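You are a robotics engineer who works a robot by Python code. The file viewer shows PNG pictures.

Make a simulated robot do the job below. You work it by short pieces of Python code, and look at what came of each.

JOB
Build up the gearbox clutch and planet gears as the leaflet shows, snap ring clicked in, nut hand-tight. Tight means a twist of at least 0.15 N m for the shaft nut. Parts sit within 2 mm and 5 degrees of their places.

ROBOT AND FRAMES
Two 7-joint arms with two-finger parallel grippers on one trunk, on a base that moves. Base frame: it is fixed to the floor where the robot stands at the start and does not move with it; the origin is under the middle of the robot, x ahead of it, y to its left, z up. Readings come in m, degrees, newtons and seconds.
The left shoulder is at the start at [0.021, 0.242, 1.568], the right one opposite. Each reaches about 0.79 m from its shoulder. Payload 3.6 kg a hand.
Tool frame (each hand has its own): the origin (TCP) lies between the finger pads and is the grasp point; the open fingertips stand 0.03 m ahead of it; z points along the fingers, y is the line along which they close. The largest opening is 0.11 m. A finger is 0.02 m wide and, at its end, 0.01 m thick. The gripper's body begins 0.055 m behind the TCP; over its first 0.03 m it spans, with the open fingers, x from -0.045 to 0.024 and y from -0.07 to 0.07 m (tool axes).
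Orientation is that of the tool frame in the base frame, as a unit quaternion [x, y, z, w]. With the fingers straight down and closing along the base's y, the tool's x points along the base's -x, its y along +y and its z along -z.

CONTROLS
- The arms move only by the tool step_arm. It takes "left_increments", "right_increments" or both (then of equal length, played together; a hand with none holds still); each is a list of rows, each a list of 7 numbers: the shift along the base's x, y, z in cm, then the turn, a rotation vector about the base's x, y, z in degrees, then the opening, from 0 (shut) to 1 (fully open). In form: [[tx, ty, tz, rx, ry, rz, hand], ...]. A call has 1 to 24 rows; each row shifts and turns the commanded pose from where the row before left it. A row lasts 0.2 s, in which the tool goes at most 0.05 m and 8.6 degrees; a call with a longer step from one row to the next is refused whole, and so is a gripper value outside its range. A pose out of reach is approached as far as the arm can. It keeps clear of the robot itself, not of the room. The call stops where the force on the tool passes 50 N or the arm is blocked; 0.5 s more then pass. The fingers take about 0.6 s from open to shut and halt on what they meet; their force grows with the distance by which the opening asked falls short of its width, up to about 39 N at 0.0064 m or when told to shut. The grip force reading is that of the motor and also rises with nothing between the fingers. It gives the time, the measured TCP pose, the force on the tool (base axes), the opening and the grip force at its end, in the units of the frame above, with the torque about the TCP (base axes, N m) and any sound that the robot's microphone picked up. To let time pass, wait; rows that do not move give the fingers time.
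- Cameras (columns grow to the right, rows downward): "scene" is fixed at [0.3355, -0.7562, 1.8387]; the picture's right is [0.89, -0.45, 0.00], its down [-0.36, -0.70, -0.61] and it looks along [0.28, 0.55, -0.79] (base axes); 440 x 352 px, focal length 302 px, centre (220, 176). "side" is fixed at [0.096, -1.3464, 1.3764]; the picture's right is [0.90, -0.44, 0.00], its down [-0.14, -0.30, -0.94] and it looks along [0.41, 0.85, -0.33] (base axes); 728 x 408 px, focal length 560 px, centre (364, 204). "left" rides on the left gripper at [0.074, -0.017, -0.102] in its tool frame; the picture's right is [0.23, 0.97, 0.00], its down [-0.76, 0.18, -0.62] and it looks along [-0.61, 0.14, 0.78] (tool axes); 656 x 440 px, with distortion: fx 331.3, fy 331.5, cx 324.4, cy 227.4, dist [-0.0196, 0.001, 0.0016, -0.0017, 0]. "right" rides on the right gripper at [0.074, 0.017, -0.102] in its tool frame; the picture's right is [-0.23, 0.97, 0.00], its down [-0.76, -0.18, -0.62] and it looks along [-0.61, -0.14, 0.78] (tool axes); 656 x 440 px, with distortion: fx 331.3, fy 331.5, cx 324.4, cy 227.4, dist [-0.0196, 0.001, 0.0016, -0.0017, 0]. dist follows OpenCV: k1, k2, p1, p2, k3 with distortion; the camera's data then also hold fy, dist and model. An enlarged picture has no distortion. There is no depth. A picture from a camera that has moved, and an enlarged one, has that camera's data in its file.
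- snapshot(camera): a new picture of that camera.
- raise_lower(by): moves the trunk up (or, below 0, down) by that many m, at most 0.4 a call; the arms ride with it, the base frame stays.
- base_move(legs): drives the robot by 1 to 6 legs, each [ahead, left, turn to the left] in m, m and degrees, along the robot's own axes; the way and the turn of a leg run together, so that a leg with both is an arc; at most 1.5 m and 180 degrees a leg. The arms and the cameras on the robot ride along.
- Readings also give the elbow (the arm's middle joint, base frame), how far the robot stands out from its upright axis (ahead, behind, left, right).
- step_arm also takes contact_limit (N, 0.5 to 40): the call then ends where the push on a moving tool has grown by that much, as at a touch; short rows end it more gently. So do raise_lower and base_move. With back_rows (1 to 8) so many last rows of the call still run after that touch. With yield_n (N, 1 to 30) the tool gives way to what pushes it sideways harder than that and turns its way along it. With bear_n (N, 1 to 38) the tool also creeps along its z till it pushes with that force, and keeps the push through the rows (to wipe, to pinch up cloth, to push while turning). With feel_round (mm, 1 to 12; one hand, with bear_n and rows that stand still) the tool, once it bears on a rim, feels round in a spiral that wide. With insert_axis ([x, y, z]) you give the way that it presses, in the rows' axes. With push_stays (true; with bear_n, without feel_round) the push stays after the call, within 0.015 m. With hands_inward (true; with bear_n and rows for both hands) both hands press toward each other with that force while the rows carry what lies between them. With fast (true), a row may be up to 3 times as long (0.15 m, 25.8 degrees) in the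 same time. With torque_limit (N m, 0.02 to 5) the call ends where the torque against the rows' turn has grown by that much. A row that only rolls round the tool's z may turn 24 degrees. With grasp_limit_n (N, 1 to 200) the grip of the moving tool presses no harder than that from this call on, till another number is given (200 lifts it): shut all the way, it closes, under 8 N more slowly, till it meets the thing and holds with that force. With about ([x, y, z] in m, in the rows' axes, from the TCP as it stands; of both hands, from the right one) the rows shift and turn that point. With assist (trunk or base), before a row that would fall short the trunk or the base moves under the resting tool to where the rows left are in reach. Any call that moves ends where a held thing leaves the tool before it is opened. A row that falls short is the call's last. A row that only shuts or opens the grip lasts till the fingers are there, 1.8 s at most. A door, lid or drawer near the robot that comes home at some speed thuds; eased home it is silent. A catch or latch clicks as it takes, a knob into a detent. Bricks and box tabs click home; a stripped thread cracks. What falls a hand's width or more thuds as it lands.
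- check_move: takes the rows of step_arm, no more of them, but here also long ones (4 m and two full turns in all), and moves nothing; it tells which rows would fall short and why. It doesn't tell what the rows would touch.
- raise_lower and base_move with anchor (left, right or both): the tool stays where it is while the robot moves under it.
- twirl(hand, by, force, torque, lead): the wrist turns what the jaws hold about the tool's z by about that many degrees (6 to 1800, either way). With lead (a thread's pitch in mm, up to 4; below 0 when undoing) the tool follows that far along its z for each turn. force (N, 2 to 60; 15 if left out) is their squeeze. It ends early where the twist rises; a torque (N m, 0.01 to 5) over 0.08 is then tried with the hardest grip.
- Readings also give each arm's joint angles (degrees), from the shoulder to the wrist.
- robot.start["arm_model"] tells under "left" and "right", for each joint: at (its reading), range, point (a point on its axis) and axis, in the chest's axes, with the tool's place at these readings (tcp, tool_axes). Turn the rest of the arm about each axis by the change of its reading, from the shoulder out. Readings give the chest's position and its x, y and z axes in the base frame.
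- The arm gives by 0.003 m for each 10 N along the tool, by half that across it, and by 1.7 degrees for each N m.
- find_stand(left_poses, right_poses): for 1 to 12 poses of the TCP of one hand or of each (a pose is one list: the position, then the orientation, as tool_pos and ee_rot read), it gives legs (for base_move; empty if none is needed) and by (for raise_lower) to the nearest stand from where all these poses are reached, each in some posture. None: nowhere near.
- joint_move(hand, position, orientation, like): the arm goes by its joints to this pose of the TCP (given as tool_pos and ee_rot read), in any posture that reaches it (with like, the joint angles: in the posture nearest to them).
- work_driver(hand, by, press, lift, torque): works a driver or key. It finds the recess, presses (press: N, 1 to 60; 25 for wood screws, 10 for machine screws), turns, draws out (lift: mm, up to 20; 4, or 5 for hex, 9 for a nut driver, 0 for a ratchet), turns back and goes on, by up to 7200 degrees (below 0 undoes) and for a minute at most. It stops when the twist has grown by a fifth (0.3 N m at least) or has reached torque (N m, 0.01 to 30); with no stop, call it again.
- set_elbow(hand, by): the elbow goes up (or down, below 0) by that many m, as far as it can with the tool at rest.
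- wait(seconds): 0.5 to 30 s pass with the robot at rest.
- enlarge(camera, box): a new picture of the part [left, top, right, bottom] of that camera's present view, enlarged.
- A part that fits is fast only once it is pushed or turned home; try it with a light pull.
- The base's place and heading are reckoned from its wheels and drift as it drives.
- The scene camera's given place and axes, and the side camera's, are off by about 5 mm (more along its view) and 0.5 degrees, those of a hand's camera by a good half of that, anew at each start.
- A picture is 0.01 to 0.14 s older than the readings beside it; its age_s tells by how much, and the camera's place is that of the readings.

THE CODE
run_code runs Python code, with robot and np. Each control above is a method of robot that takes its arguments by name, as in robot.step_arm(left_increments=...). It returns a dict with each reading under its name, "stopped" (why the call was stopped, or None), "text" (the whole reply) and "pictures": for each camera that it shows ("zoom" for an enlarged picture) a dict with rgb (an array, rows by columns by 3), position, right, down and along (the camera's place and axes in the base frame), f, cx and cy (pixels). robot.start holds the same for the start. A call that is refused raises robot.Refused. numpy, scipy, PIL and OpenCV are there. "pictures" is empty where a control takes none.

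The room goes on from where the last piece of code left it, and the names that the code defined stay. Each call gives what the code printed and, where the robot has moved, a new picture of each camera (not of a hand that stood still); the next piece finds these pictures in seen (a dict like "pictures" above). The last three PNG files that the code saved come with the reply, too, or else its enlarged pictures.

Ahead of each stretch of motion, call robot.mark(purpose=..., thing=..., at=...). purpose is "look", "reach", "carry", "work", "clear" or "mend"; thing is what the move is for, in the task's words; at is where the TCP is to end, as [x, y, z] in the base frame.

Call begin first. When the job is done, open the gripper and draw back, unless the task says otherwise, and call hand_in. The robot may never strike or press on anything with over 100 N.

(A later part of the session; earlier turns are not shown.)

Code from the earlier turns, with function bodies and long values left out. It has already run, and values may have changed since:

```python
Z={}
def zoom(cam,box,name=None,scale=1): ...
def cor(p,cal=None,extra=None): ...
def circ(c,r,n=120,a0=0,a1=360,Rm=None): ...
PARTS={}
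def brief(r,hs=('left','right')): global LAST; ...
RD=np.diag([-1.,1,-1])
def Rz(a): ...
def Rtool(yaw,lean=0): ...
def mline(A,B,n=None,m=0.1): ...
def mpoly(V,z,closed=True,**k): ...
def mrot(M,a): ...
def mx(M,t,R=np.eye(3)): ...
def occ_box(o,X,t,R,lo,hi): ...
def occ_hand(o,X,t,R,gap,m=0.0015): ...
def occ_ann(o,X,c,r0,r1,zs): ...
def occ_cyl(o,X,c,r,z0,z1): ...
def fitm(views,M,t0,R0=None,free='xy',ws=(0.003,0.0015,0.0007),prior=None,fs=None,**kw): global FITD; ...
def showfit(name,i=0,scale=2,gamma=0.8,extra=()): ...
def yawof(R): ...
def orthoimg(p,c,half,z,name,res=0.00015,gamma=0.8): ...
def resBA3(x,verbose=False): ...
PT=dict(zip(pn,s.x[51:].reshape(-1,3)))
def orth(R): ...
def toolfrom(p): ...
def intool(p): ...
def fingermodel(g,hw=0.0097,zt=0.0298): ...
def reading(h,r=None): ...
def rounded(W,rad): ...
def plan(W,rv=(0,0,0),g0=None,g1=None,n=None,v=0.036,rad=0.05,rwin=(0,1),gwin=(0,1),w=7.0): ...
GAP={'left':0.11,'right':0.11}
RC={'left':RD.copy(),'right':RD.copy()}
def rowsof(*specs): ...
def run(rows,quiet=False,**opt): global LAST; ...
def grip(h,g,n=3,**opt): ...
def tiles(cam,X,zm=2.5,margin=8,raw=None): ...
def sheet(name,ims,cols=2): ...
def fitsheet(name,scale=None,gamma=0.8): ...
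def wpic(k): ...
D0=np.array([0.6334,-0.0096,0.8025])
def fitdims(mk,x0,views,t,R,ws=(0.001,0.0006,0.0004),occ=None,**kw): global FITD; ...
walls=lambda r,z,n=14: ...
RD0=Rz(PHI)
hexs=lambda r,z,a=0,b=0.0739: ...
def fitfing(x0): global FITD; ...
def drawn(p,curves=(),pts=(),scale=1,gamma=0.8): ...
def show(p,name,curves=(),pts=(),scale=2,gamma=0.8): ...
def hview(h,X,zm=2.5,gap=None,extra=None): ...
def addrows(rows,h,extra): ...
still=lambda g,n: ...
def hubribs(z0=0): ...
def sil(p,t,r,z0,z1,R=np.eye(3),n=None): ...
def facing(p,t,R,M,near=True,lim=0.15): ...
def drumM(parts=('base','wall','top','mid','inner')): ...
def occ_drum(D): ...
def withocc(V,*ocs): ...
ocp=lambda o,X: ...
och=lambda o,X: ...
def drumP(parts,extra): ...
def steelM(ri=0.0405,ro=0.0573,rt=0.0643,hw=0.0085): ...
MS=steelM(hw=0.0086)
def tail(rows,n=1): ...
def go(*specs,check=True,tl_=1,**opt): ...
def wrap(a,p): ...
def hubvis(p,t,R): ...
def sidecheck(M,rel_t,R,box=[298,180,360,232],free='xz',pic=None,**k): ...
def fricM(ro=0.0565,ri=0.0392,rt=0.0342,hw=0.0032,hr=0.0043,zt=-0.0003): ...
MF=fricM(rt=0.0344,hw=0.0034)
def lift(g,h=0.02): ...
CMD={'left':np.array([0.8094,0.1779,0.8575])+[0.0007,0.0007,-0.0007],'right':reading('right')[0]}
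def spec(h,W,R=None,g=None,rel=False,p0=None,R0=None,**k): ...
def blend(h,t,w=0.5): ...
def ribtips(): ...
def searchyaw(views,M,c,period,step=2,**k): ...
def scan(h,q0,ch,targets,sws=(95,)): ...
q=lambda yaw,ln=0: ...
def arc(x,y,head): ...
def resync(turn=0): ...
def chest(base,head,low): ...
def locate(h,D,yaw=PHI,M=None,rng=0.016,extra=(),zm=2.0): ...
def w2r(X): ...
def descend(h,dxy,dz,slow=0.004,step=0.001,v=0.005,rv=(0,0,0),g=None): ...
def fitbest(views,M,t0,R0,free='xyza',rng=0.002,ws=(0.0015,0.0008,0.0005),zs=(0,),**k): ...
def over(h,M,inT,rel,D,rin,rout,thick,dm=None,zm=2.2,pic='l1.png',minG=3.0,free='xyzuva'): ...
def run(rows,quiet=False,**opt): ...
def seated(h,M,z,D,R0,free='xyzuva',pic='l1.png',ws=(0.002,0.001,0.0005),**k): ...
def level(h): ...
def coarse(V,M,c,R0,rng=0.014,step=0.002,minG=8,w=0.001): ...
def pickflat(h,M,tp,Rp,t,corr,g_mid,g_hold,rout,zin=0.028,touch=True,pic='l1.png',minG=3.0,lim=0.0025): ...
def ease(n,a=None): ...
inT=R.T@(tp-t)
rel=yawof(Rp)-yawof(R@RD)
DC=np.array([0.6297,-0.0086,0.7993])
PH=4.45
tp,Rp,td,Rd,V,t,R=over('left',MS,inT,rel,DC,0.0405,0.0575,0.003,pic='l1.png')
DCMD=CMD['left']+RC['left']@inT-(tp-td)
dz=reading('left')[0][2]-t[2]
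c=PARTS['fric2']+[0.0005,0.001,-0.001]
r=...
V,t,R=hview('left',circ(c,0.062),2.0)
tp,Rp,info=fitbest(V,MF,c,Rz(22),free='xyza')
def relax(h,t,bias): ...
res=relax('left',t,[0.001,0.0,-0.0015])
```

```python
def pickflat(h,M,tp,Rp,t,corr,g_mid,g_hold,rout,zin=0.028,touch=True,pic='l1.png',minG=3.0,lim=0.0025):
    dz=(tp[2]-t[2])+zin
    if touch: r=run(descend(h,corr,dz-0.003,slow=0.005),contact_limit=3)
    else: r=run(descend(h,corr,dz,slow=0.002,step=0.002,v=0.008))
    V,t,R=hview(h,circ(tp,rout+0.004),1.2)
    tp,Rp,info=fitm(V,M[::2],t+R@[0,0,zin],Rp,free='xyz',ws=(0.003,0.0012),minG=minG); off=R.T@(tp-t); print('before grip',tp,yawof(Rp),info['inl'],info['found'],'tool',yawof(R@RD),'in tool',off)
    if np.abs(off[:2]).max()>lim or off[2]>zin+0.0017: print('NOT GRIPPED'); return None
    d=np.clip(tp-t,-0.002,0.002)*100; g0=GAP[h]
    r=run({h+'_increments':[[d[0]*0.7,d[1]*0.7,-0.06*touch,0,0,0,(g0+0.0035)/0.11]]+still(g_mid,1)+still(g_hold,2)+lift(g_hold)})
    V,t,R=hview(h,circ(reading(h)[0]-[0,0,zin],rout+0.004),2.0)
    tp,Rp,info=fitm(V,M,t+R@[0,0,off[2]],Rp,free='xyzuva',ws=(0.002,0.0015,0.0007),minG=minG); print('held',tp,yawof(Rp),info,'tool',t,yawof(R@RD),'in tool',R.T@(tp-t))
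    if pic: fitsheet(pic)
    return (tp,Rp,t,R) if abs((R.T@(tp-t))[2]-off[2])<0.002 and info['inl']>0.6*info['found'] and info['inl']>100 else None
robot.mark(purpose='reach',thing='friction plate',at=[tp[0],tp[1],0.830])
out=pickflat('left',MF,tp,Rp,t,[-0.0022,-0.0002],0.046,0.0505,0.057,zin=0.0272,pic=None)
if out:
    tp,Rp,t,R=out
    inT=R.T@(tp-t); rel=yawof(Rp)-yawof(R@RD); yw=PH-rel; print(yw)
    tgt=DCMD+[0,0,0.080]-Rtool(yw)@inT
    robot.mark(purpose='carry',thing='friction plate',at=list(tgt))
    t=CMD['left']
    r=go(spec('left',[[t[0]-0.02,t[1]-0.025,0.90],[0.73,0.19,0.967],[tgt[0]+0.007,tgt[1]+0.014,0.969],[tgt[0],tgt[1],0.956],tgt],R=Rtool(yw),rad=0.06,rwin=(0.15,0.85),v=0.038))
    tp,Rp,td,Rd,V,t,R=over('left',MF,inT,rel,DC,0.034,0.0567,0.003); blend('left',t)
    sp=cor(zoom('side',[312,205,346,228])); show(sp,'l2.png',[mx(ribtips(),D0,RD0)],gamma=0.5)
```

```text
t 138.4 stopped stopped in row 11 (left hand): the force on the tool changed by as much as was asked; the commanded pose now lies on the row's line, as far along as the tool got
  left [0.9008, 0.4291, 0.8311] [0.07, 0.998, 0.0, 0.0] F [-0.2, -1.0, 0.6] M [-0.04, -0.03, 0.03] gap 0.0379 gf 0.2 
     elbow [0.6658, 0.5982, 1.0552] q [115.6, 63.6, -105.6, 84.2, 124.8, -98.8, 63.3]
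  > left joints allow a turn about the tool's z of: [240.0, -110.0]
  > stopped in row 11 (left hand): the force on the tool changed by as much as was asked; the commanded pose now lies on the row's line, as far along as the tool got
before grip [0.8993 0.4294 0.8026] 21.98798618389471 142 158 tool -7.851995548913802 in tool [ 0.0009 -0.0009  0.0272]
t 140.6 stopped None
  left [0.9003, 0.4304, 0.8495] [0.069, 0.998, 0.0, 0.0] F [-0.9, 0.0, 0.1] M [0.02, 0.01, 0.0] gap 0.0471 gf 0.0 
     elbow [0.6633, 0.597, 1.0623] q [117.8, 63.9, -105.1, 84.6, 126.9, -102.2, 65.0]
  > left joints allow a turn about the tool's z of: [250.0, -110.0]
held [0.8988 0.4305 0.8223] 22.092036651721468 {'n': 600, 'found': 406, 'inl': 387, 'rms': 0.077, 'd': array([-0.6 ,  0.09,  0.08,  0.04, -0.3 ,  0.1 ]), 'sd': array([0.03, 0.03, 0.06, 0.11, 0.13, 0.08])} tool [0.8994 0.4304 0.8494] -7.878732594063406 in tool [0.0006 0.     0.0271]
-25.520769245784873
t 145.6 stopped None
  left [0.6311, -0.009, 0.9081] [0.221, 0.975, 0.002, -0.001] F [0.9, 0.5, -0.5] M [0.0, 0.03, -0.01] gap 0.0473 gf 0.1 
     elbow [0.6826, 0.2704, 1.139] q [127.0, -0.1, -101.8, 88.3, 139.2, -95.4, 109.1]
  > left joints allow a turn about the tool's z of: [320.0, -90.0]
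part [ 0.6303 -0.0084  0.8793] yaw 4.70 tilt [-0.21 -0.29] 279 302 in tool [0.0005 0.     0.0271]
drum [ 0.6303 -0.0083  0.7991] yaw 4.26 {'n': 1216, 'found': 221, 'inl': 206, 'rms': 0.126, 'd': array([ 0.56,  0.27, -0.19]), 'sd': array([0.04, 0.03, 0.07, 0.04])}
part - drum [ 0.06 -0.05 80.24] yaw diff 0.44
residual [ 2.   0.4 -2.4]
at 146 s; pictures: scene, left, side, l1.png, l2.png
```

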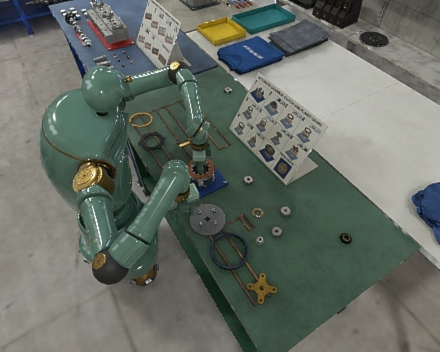

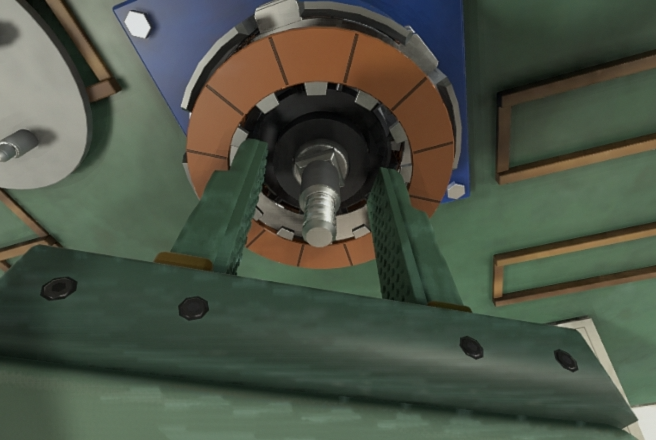

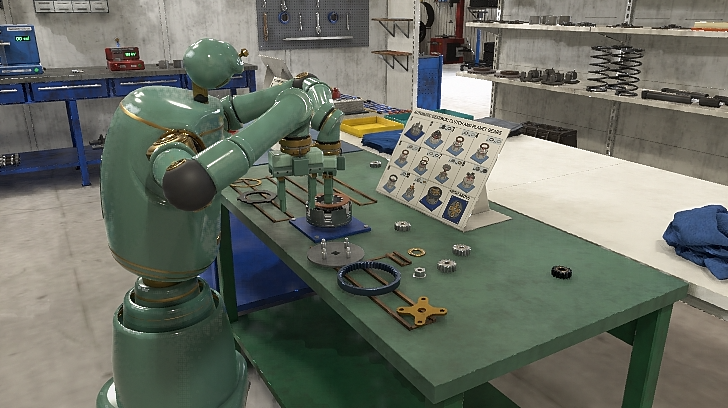

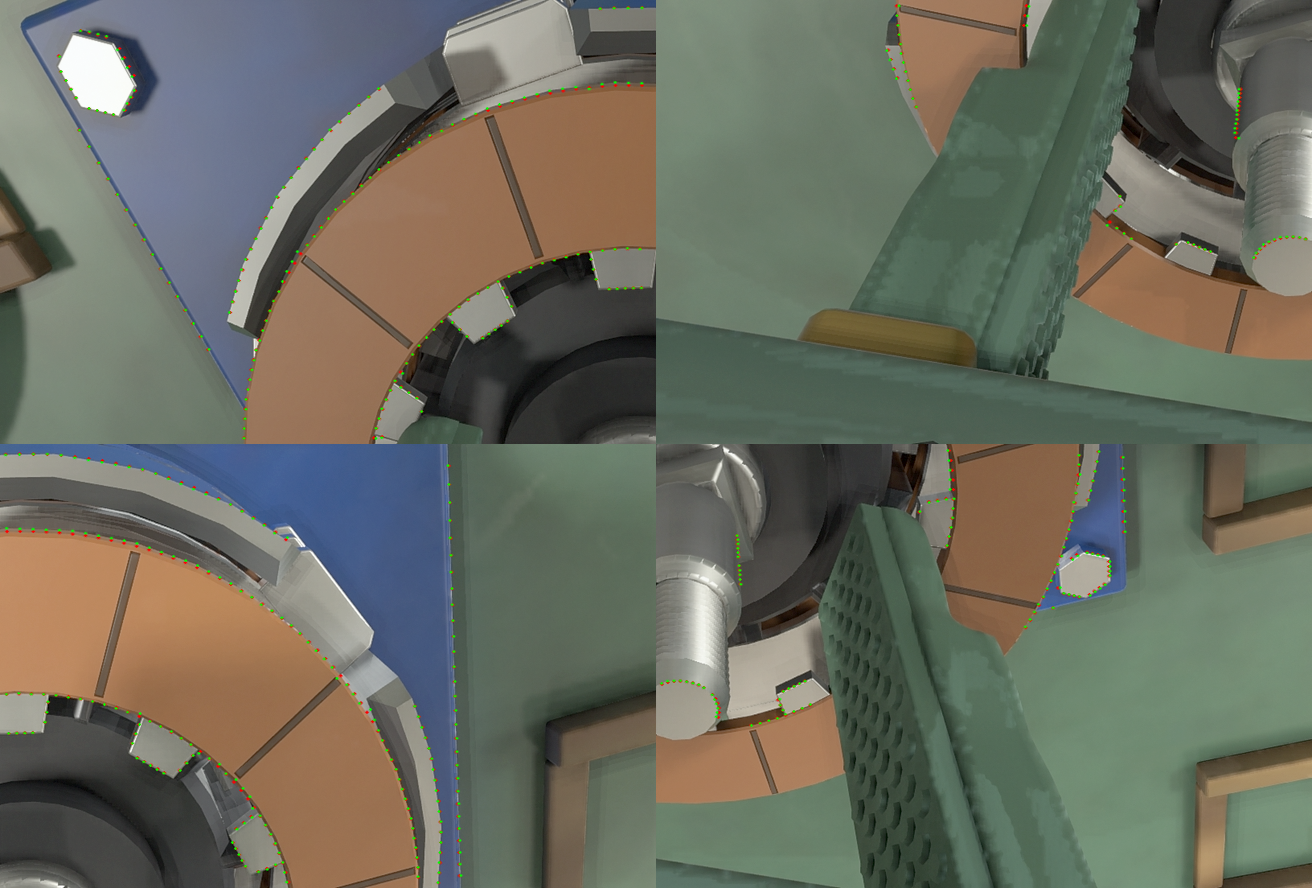

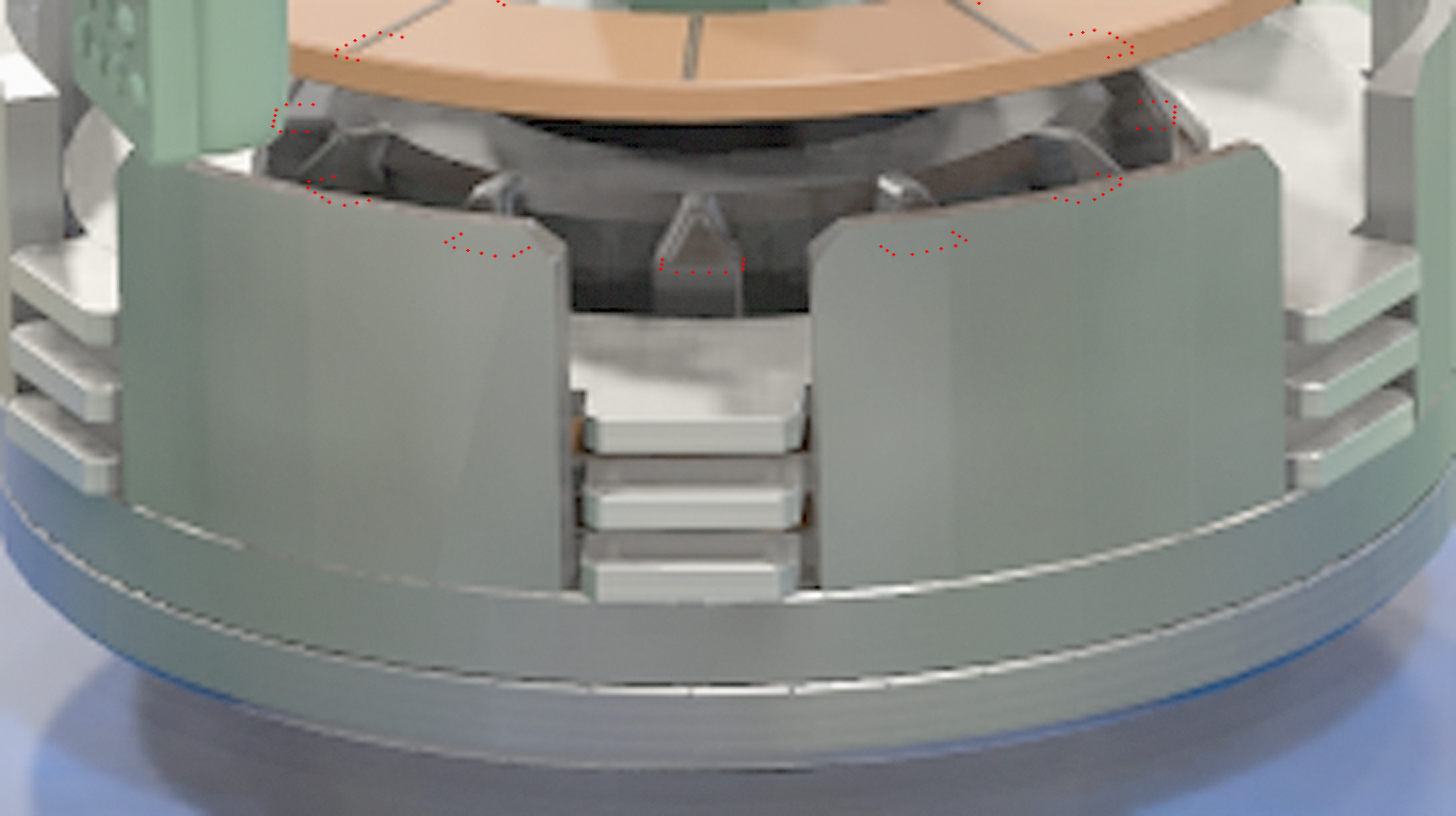

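```python
import inspect
print(inT,rel,DC,PH,DCMD,td)
robot.mark(purpose='carry',thing='third friction plate',at=[0.6287,-0.0092,0.8956])
r=run(descend('left',(0,0),-0.0133,slow=0.007,step=0.001,v=0.003),contact_limit=4)
print(r['stopped'],reading('left')[0],r.get('left_force'))
```

```text
[0.0006 0.     0.0271] 29.970769245784872 [ 0.6297 -0.0086  0.7993] 4.45 [ 0.6282 -0.0089  0.8018] [ 0.6303 -0.0083  0.7991]
t 147.9 stopped None
  left [0.6321, -0.0088, 0.8949] [0.221, 0.975, 0.002, -0.001] F [0.3, 0.0, -0.7] M [0.03, 0.01, 0.0] gap 0.0473 gf 0.0 
     elbow [0.6839, 0.2726, 1.1302] q [125.6, 0.1, -102.5, 88.9, 137.2, -94.2, 109.0]
  > left joints allow a turn about the tool's z of: [320.0, -90.0]
None [ 0.6321 -0.0088  0.8949] None
at 148 s; pictures: scene, left, side
```

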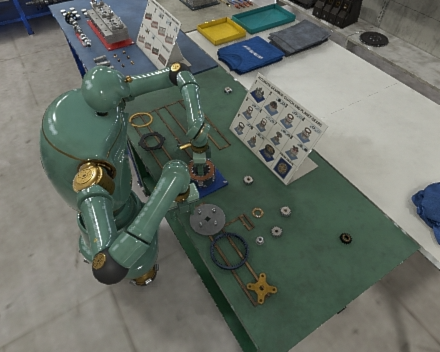

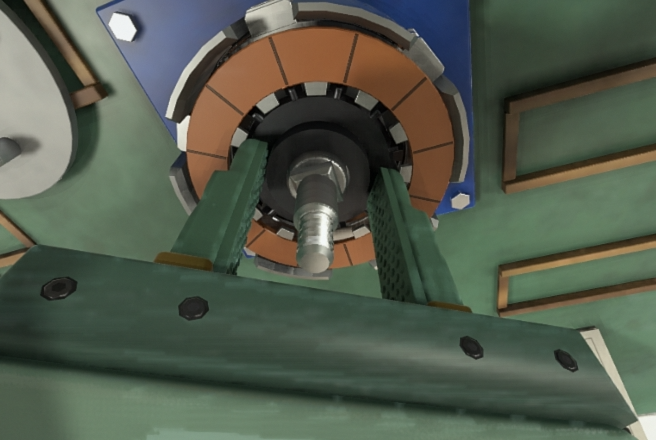

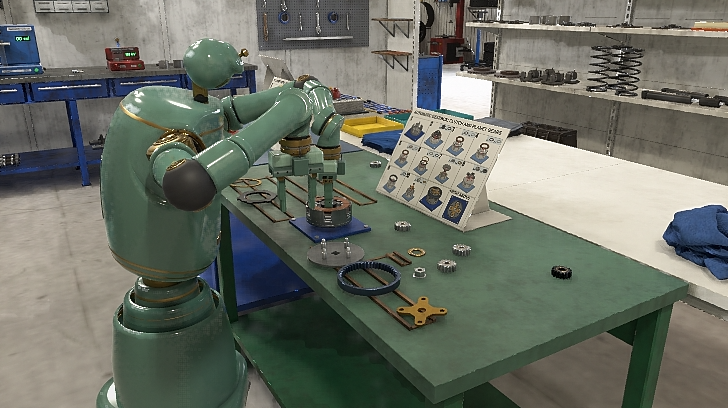

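```python
tp,Rp,td,Rd,V,t,R=over('left',MF,inT,rel,DC,0.0365,0.0565,0.004)
print(t,CMD['left'])
```

```text
part [ 0.6304 -0.0071  0.8668] yaw 4.61 tilt [-0.13 -0.23] 282 300 in tool [0.0005 0.     0.0271]
drum [ 0.6295 -0.0082  0.7994] yaw 4.25 {'n': 1132, 'found': 194, 'inl': 190, 'rms': 0.116, 'd': array([-0.18,  0.42,  0.14]), 'sd': array([0.04, 0.03, 0.07, 0.04])}
part - drum [ 0.9   1.07 67.32] yaw diff 0.36
[ 0.6308 -0.0074  0.8939] [ 0.6287 -0.0092  0.8956]
at 148 s; pictures: l1.png
```

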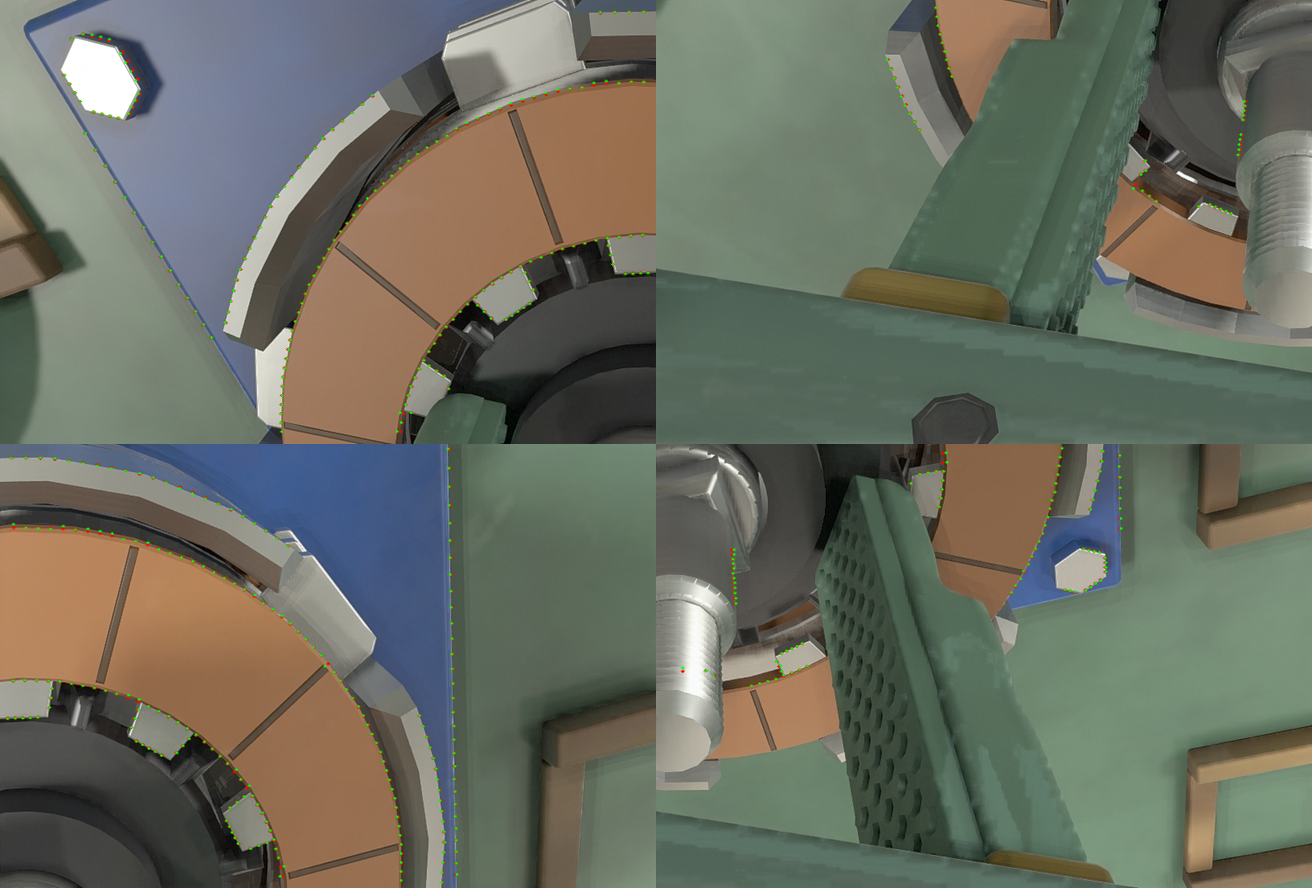

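```python
g=0.0505
r=run({'left_increments':[[-0.045,-0.05,-0.02,0,0,-0.15,g/0.11]]*2+still(g,1)+still(0.0448,3)})
td2,tp,Rp,V=seated('left',MF,0.056,td,Rz(PH))
zoom('side',[298,195,360,235],'s.png',1)
```

```text
t 149.4 stopped None
  left [0.6295, -0.0086, 0.8947] [0.225, 0.974, 0.004, -0.001] F [1.7, 0.6, -0.7] M [0.01, -0.01, 0.02] gap 0.0445 gf 0.0 
     elbow [0.6828, 0.2701, 1.1329] q [125.5, -0.1, -102.5, 88.8, 137.2, -94.2, 108.7]
  > left joints allow a turn about the tool's z of: [320.0, -90.0]
drum [ 0.6297 -0.009   0.7999] 4.379322742563835 {'n': 1096, 'found': 173, 'inl': 173, 'rms': 0.124, 'd': array([ 0.15, -0.8 ,  0.44]), 'sd': array([0.04, 0.03, 0.09, 0.06])}
part - drum [-0.23  0.16 56.53] yaw -0.15 {'n': 832, 'found': 221, 'inl': 201, 'rms': 0.088, 'd': array([-0.23,  0.16,  0.53,  0.15,  0.32, -0.22]), 'sd': array([0.04, 0.04, 0.1 , 0.18, 0.29, 0.09])}
at 149 s; pictures: scene, left, side, l1.png, s.png
```

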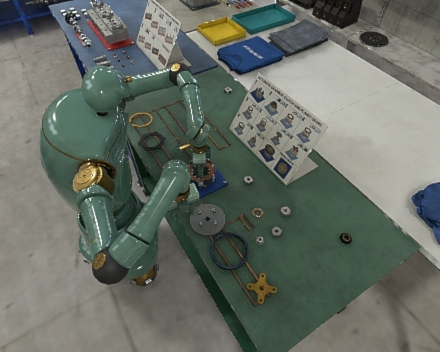

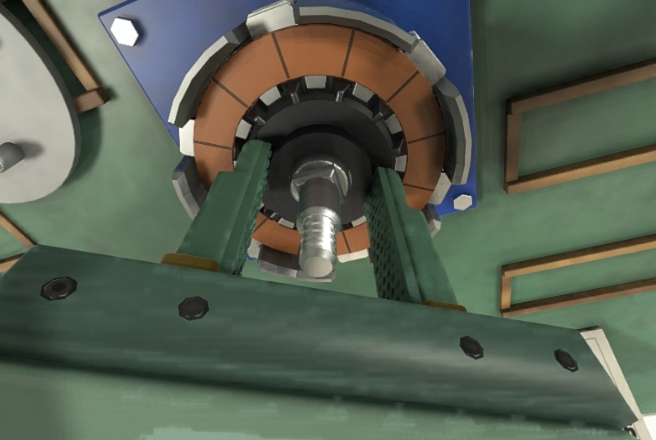

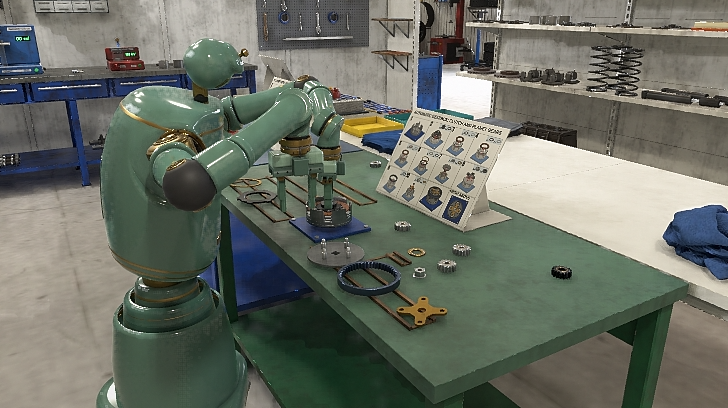

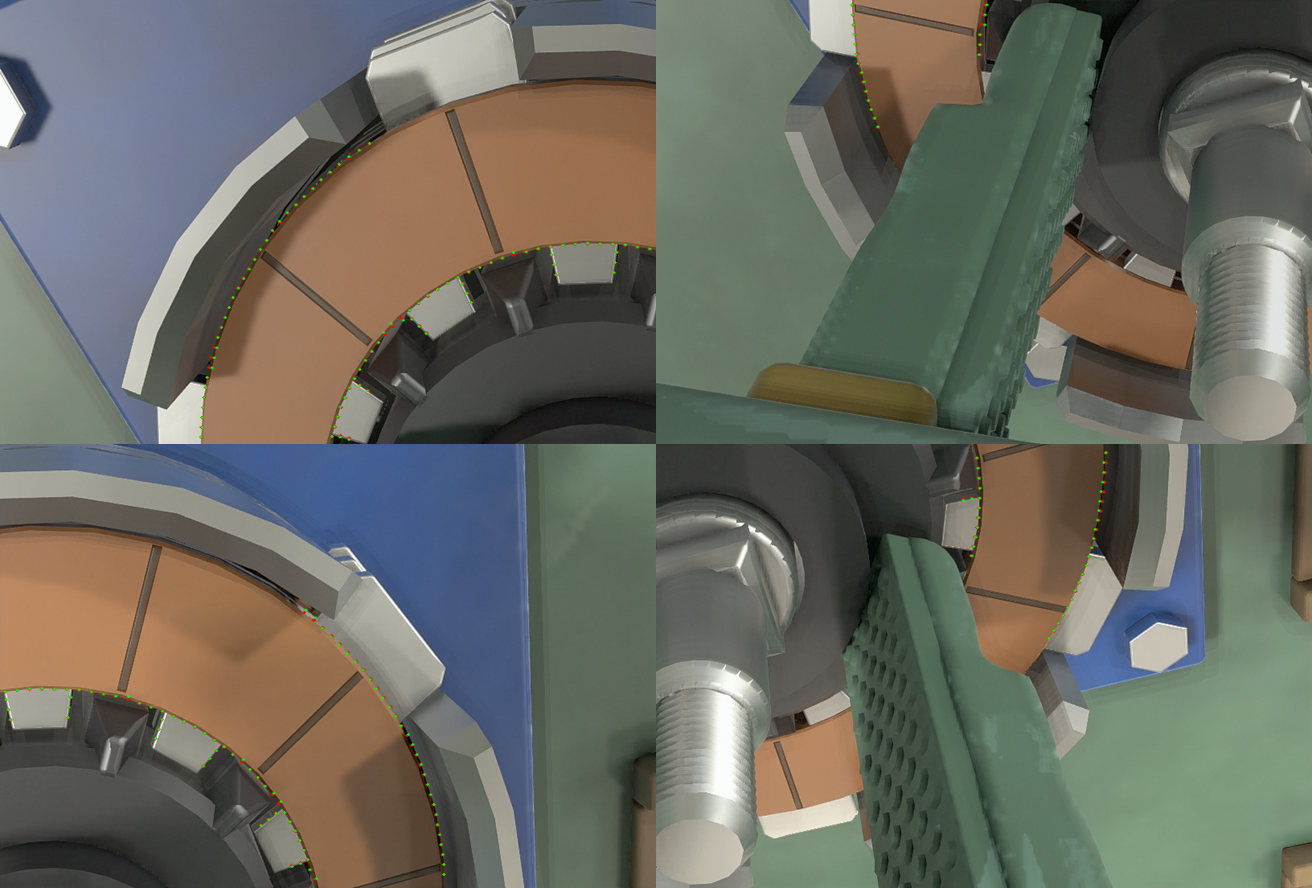

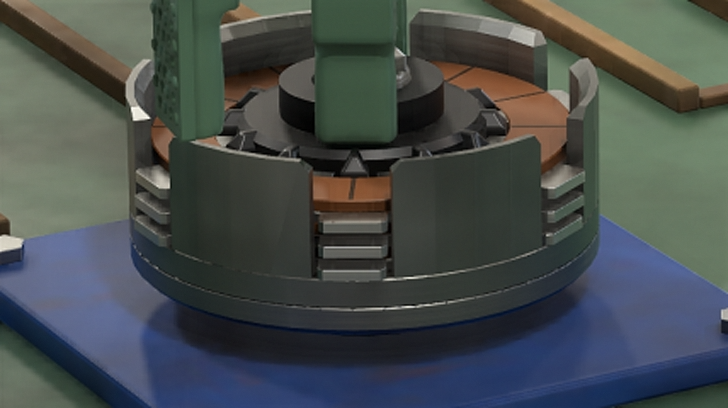

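```python
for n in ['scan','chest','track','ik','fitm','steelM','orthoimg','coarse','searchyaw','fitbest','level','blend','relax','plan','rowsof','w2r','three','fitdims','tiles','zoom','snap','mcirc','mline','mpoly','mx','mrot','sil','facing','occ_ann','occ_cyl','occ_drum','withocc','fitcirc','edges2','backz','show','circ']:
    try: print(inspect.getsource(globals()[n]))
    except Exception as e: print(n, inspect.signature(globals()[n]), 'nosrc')
print(PARTS,PT,Z)
print(LAST['text'])
```

```text
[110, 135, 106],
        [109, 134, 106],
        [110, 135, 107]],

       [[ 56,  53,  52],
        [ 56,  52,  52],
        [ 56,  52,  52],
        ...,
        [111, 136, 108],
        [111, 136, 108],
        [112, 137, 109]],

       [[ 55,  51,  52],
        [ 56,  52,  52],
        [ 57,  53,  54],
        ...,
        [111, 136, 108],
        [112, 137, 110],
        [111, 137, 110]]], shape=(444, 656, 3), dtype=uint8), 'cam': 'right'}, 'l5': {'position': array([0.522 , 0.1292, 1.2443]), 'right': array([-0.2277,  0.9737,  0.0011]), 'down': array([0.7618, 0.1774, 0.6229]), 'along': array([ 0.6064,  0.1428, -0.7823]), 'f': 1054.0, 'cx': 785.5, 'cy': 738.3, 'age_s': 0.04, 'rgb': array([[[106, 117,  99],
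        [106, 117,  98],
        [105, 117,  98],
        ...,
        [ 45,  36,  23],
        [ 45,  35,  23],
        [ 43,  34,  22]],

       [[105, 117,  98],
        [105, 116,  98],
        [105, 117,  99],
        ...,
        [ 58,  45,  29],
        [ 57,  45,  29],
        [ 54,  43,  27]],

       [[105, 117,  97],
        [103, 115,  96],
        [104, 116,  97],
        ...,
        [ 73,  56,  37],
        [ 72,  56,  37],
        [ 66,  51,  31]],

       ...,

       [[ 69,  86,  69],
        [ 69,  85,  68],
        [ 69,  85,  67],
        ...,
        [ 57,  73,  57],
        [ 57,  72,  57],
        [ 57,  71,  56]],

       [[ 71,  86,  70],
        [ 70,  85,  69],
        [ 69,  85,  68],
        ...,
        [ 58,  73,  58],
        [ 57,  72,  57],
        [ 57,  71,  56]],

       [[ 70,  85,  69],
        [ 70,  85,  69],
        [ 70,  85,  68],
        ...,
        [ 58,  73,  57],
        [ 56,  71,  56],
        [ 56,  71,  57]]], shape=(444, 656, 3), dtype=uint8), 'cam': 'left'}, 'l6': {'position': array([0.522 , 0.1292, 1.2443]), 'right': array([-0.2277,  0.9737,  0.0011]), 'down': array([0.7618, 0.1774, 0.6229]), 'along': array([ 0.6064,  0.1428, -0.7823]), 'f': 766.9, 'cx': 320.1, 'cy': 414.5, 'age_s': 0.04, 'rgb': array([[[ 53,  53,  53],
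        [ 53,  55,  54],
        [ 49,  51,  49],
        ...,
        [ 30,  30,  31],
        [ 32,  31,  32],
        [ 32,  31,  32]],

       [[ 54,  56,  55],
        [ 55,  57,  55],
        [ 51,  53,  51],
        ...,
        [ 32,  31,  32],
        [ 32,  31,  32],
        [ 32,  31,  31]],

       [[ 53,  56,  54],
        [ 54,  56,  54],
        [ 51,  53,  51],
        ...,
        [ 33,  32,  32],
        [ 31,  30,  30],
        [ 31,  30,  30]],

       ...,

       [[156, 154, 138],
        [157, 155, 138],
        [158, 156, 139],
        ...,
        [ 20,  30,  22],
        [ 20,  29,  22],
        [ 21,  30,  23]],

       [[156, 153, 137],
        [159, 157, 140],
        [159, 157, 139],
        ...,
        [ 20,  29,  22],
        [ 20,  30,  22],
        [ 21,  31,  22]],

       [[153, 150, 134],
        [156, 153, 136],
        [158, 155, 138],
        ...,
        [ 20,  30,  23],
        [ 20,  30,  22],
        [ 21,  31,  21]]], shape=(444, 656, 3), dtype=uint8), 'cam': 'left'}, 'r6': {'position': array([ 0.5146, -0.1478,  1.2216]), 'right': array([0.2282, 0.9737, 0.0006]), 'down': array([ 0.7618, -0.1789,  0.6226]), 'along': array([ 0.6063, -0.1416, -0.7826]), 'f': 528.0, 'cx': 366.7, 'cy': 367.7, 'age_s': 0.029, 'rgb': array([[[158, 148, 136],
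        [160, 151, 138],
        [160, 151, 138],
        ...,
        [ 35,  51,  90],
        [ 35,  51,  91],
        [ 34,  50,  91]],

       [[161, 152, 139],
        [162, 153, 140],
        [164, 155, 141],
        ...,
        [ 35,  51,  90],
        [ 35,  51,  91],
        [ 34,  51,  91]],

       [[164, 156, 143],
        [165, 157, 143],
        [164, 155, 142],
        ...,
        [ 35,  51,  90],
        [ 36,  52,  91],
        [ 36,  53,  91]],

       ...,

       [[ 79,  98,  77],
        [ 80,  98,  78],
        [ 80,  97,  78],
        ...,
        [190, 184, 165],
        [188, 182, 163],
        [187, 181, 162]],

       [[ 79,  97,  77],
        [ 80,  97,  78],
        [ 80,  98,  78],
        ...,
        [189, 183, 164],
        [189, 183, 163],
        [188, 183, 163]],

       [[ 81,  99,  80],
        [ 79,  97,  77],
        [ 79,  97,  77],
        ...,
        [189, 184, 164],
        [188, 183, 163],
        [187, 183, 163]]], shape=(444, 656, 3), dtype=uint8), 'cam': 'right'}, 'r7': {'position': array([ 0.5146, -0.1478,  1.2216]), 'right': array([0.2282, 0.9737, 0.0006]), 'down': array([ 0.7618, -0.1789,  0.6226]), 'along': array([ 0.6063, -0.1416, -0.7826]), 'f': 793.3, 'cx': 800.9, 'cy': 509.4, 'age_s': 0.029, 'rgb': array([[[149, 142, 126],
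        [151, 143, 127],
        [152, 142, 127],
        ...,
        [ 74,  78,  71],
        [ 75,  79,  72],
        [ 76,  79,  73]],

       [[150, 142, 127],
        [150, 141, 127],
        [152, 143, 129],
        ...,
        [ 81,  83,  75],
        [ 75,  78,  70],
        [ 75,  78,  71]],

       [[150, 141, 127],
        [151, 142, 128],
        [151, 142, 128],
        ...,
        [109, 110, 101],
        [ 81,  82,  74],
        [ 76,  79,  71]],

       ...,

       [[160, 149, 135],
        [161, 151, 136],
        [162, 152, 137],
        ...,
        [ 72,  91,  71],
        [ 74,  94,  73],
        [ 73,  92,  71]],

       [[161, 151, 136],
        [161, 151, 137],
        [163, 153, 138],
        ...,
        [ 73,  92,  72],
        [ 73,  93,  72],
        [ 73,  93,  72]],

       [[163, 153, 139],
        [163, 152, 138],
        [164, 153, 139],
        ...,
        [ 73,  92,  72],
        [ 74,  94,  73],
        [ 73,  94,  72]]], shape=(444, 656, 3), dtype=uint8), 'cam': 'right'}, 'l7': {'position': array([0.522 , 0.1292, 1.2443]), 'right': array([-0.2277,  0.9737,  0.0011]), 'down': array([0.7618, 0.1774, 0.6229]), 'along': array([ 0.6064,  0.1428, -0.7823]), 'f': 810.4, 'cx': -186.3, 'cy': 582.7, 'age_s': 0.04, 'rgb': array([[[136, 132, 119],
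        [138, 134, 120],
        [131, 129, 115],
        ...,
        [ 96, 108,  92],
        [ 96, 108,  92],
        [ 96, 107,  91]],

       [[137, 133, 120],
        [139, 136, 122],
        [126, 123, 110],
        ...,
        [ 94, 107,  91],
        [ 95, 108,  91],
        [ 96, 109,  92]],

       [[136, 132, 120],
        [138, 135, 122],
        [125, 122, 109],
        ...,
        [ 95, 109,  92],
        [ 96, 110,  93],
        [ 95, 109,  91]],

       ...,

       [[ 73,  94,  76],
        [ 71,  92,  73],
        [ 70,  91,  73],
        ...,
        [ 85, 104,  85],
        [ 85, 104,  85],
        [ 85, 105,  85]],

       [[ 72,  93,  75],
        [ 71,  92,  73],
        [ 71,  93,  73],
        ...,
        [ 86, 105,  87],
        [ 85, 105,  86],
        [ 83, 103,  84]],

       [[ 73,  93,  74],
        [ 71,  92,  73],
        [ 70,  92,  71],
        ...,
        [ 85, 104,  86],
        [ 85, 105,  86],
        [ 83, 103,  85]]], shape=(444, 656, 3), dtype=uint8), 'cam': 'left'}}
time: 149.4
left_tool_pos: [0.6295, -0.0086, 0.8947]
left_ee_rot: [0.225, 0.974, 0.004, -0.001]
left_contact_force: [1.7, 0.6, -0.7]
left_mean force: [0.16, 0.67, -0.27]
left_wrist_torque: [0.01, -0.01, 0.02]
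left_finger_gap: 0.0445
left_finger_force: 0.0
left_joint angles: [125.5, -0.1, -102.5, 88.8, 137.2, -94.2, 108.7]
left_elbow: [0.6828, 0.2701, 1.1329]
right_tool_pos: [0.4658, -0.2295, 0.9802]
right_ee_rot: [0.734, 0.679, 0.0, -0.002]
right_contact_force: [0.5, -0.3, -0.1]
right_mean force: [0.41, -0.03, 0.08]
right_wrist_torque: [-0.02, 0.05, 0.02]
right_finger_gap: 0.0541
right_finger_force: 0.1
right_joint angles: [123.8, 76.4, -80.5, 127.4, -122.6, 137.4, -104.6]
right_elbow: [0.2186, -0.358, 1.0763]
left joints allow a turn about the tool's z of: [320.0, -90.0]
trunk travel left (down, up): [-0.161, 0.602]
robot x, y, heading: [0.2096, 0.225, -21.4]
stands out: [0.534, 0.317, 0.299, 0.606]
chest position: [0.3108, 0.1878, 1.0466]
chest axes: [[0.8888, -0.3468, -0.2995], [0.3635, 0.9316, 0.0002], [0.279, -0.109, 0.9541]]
at 149 s; pictures: none, as the robot has not moved
```

```python
pc=zoom('scene',[120,102,180,156],'a.png',2)
ps=zoom('side',[222,170,292,210],'b.png',1.5)
q0=LAST['left_joint angles']
for low in(0.51,0.42,0.33,0.27):
    print('low',low)
    ch=chest((0.2096,0.225),-21.4,low)
    scan('left',q0,ch,[('up',(0.629,-0.009,0.967),-25.5),('pp_hi',(0.519,0.300,0.93),-25),('pp',(0.519,0.300,0.84),-25),('drum',(0.629,-0.009,0.895),-25.5),('snap',(0.52,0.472,0.84),-10),('pl4',(1.031,0.491,0.83),0,15)],sws=(100,))
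```

```text
low 0.51
100 up [ 116    0  -80   85  142 -126  127] err 0.000 elbow [0.69 0.27 1.1 ] sh [0.41 0.41 1.05]
100 pp_hi [ 119   45  -79  144  161 -118  138] err 0.044 elbow [0.7 0.5 1.1] sh [0.41 0.41 1.05]
100 pp [ 104   44  -94  144  133 -111  133] err 0.047 elbow [0.71 0.5  1.03] sh [0.41 0.41 1.05]
100 drum [ 109    1  -86   89  131 -116  122] err 0.000 elbow [0.69 0.27 1.06] sh [0.41 0.41 1.05]
100 snap [ 61 122 -68 144 128 -76  52] err 0.060 elbow [0.43 0.7  1.16] sh [0.41 0.41 1.05]
100 pl4 [-66 131  63  44 126 -76  35] err 0.000 elbow [0.7  0.53 1.06] sh [0.41 0.41 1.05]
low 0.42
100 up [ 105    0  -91   80  129 -109  111] err 0.000 elbow [0.66 0.28 1.16] sh [0.38 0.42 1.14]
100 pp_hi [ 102   48  -98  144  127 -106  126] err 0.030 elbow [0.67 0.53 1.14] sh [0.38 0.42 1.14]
100 pp [  89   48 -109  144   96  -97  125] err 0.016 elbow [0.66 0.54 1.08] sh [0.38 0.42 1.14]
100 drum [  98    0  -96   80  119 -100  107] err 0.000 elbow [0.66 0.28 1.12] sh [0.38 0.42 1.14]
100 snap [ 42 102 -73 144  88 -68  78] err 0.032 elbow [0.48 0.71 1.17] sh [0.38 0.42 1.14]
100 pl4 [-66 145  11  49 164 -39  16] err 0.034 elbow [0.68 0.49 1.17] sh [0.38 0.42 1.14]
low 0.33
100 up [  93   -2 -100   71  119  -96   99] err 0.000 elbow [0.63 0.28 1.21] sh [0.35 0.43 1.23]
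100 pp_hi [  90   49 -113  144   92  -93  123] err 0.003 elbow [0.64 0.55 1.19] sh [0.35 0.43 1.23]
100 pp [  77   47 -118  134   73  -85  119] err 0.000 elbow [0.63 0.54 1.14] sh [0.35 0.43 1.23]
100 drum [  86   -5 -104   65  111  -88   93] err 0.000 elbow [0.62 0.27 1.17] sh [0.35 0.43 1.23]
100 snap [-34  77 -10 139  65 -81  90] err 0.000 elbow [0.44 0.72 1.16] sh [0.35 0.43 1.23]
100 pl4 [  79   28 -145   11  164  -48   10] err 0.043 elbow [0.65 0.46 1.12] sh [0.35 0.43 1.23]
low 0.27
100 up [  85   -6 -105   61  114  -88   90] err 0.000 elbow [0.6  0.27 1.24] sh [0.34 0.43 1.29]
100 pp_hi [  80   47 -117  135   80  -86  117] err 0.000 elbow [0.62 0.55 1.22] sh [0.34 0.43 1.29]
100 pp [  67   43 -118  121   67  -77  112] err 0.000 elbow [0.61 0.54 1.17] sh [0.34 0.43 1.29]
100 drum [  77  -10 -109   50  110  -80   82] err 0.000 elbow [0.58 0.25 1.2 ] sh [0.34 0.43 1.29]
100 snap [-10  72 -39 127  60 -75  86] err 0.000 elbow [0.44 0.71 1.18] sh [0.34 0.43 1.29]
100 pl4 [  69   28 -128   11  145  -38   11] err 0.073 elbow [0.62 0.46 1.16] sh [0.34 0.43 1.29]
at 149 s; pictures: a.png, b.png
```

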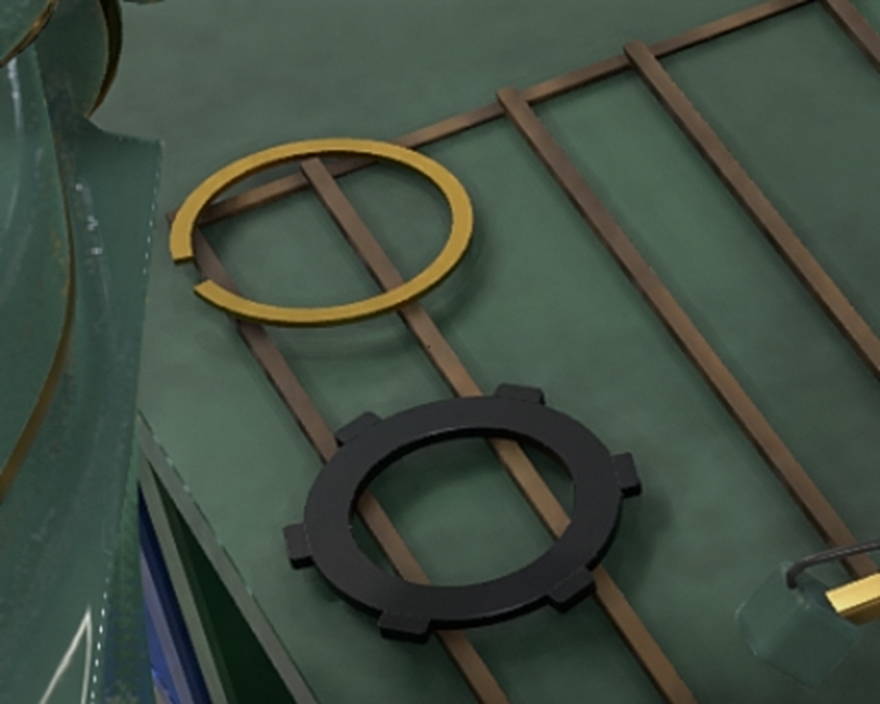

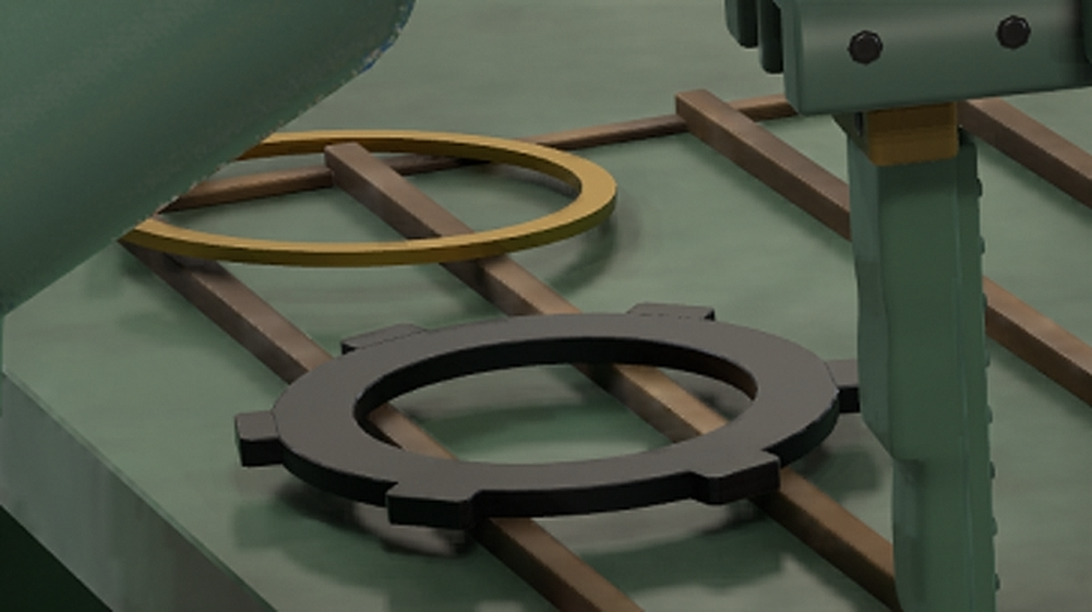

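```python
VV=[(cor(pc),None),(cor(ps),None)]
c=PARTS['press']
a=searchyaw(VV,MS[200:],c,60); print(a)
tpp,Rpp,info=fitm(VV,MS,c,Rz(a),free='xyza',ws=(0.003,0.0015,0.0008)); print(tpp,yawof(Rpp),info)
fitsheet('a.png')
orthoimg(cor(pc),np.array([0.52,0.40,0.811]),0.17,0.811,'b.png',res=0.00035)
print(w2r(tpp))
```

```text
52
[0.5175 0.2966 0.8163] 50.71262456810139 {'n': 904, 'found': 884, 'inl': 655, 'rms': 0.141, 'd': array([-1.53, -3.85,  2.28,  0.  ,  0.  , -1.29]), 'sd': array([0.04, 0.08, 0.04, 0.07])}
[0.5154 0.2983 0.8131]
at 149 s; pictures: a.png, b.png
```

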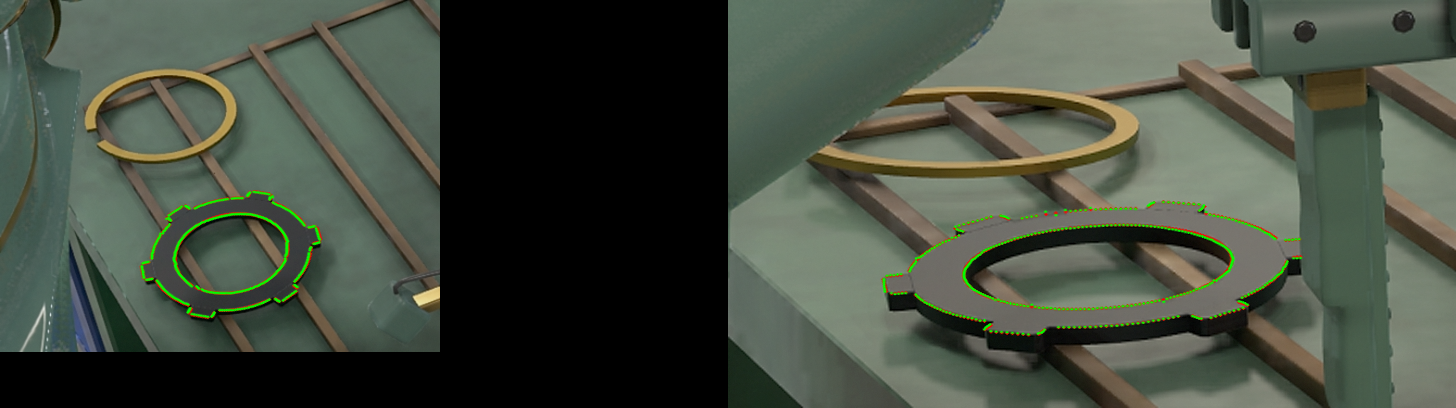

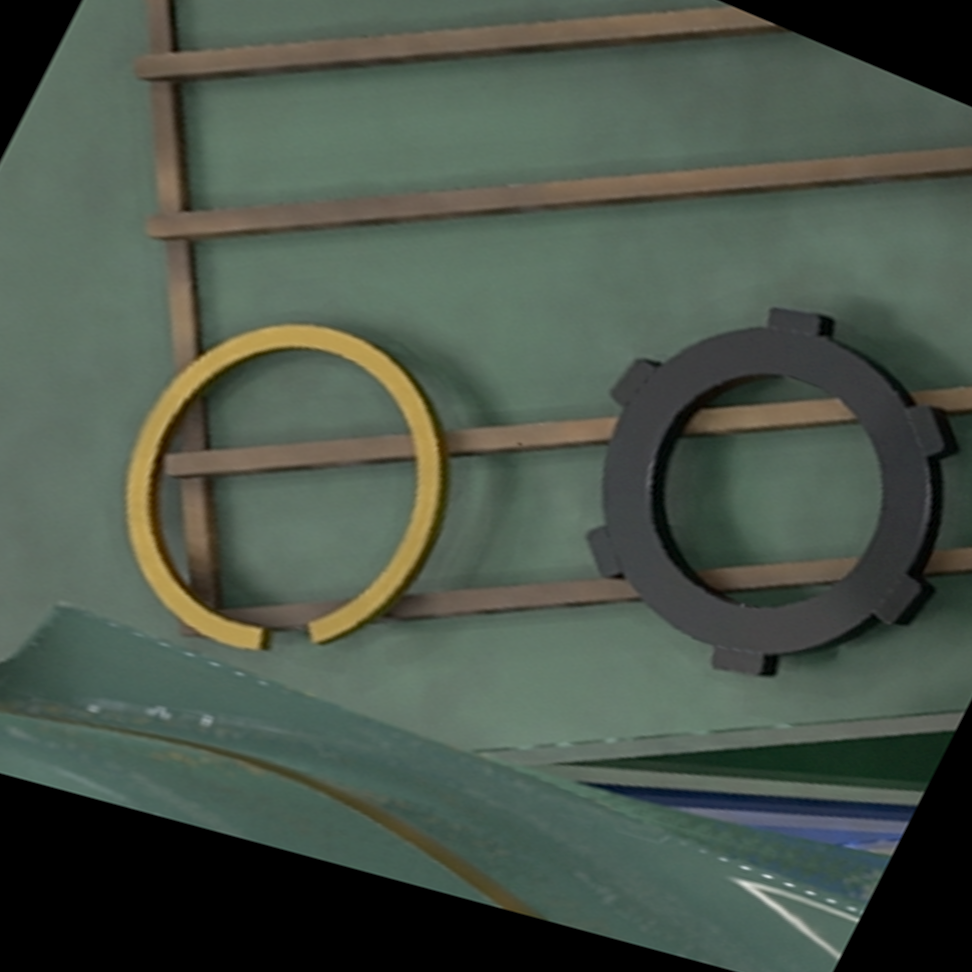

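```python
robot.mark(purpose='reach',thing='pressure plate',at=[0.5154,0.2983,0.841])
t0=CMD['left'].copy()
r=go(spec('left',[[t0[0],t0[1],0.972],[0.60,0.085,0.972]],g=0.054,rad=0.03,gwin=(0.4,1)),tl_=0)
r=robot.raise_lower(by=0.24,anchor='left'); LAST=r; brief(r); print(r['text'][-700:])
```

```text
t 151.2 stopped None
  left [0.6018, 0.0879, 0.9699] [0.224, 0.975, 0.0, -0.002] F [-0.3, -0.1, -0.6] M [0.01, 0.0, 0.01] gap 0.0542 gf 0.1 
     elbow [0.6835, 0.361, 1.1959] q [138.2, 15.6, -98.5, 111.0, 147.4, -96.1, 115.1]
  > left joints allow a turn about the tool's z of: [330.0, -90.0]
t 155.4 stopped None
  left [0.6026, 0.0865, 0.9698] [0.224, 0.975, 0.001, -0.003] F [-0.7, -0.5, 0.2] M [-0.02, -0.02, -0.01] gap 0.0542 gf 0.1 
     elbow [0.6438, 0.3515, 1.2765] q [94.8, 10.1, -113.5, 93.7, 111.6, -78.8, 101.2]
  right [0.4651, -0.2296, 1.2204] [0.734, 0.679, 0.001, 0.0] F [-0.1, 0.3, 1.0] M [0.01, 0.01, 0.0] gap 0.0541 gf 0.1 
     elbow [0.2028, -0.3193, 1.3277] q [109.9, 66.1, -85.1, 110.8, -126.3, 133.7, -109.5]
ger_force: 0.1
left_joint angles: [94.8, 10.1, -113.5, 93.7, 111.6, -78.8, 101.2]
left_elbow: [0.6438, 0.3515, 1.2765]
right_tool_pos: [0.4651, -0.2296, 1.2204]
right_ee_rot: [0.734, 0.679, 0.001, 0.0]
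right_contact_force: [-0.1, 0.3, 1.0]
right_wrist_torque: [0.01, 0.01, 0.0]
right_finger_gap: 0.0541
right_finger_force: 0.1
right_joint angles: [109.9, 66.1, -85.1, 110.8, -126.3, 133.7, -109.5]
right_elbow: [0.2028, -0.3193, 1.3277]
trunk travel left (down, up): [-0.401, 0.362]
robot x, y, heading: [0.2096, 0.225, -21.4]
stands out: [0.471, 0.317, 0.335, 0.583]
chest position: [0.2356, 0.2166, 1.284]
chest axes: [[0.929, -0.3625, -0.0748], [0.3635, 0.9316, 0.0002], [0.0696, -0.0273, 0.9972]]
at 155 s; pictures: scene, right, left, side
```

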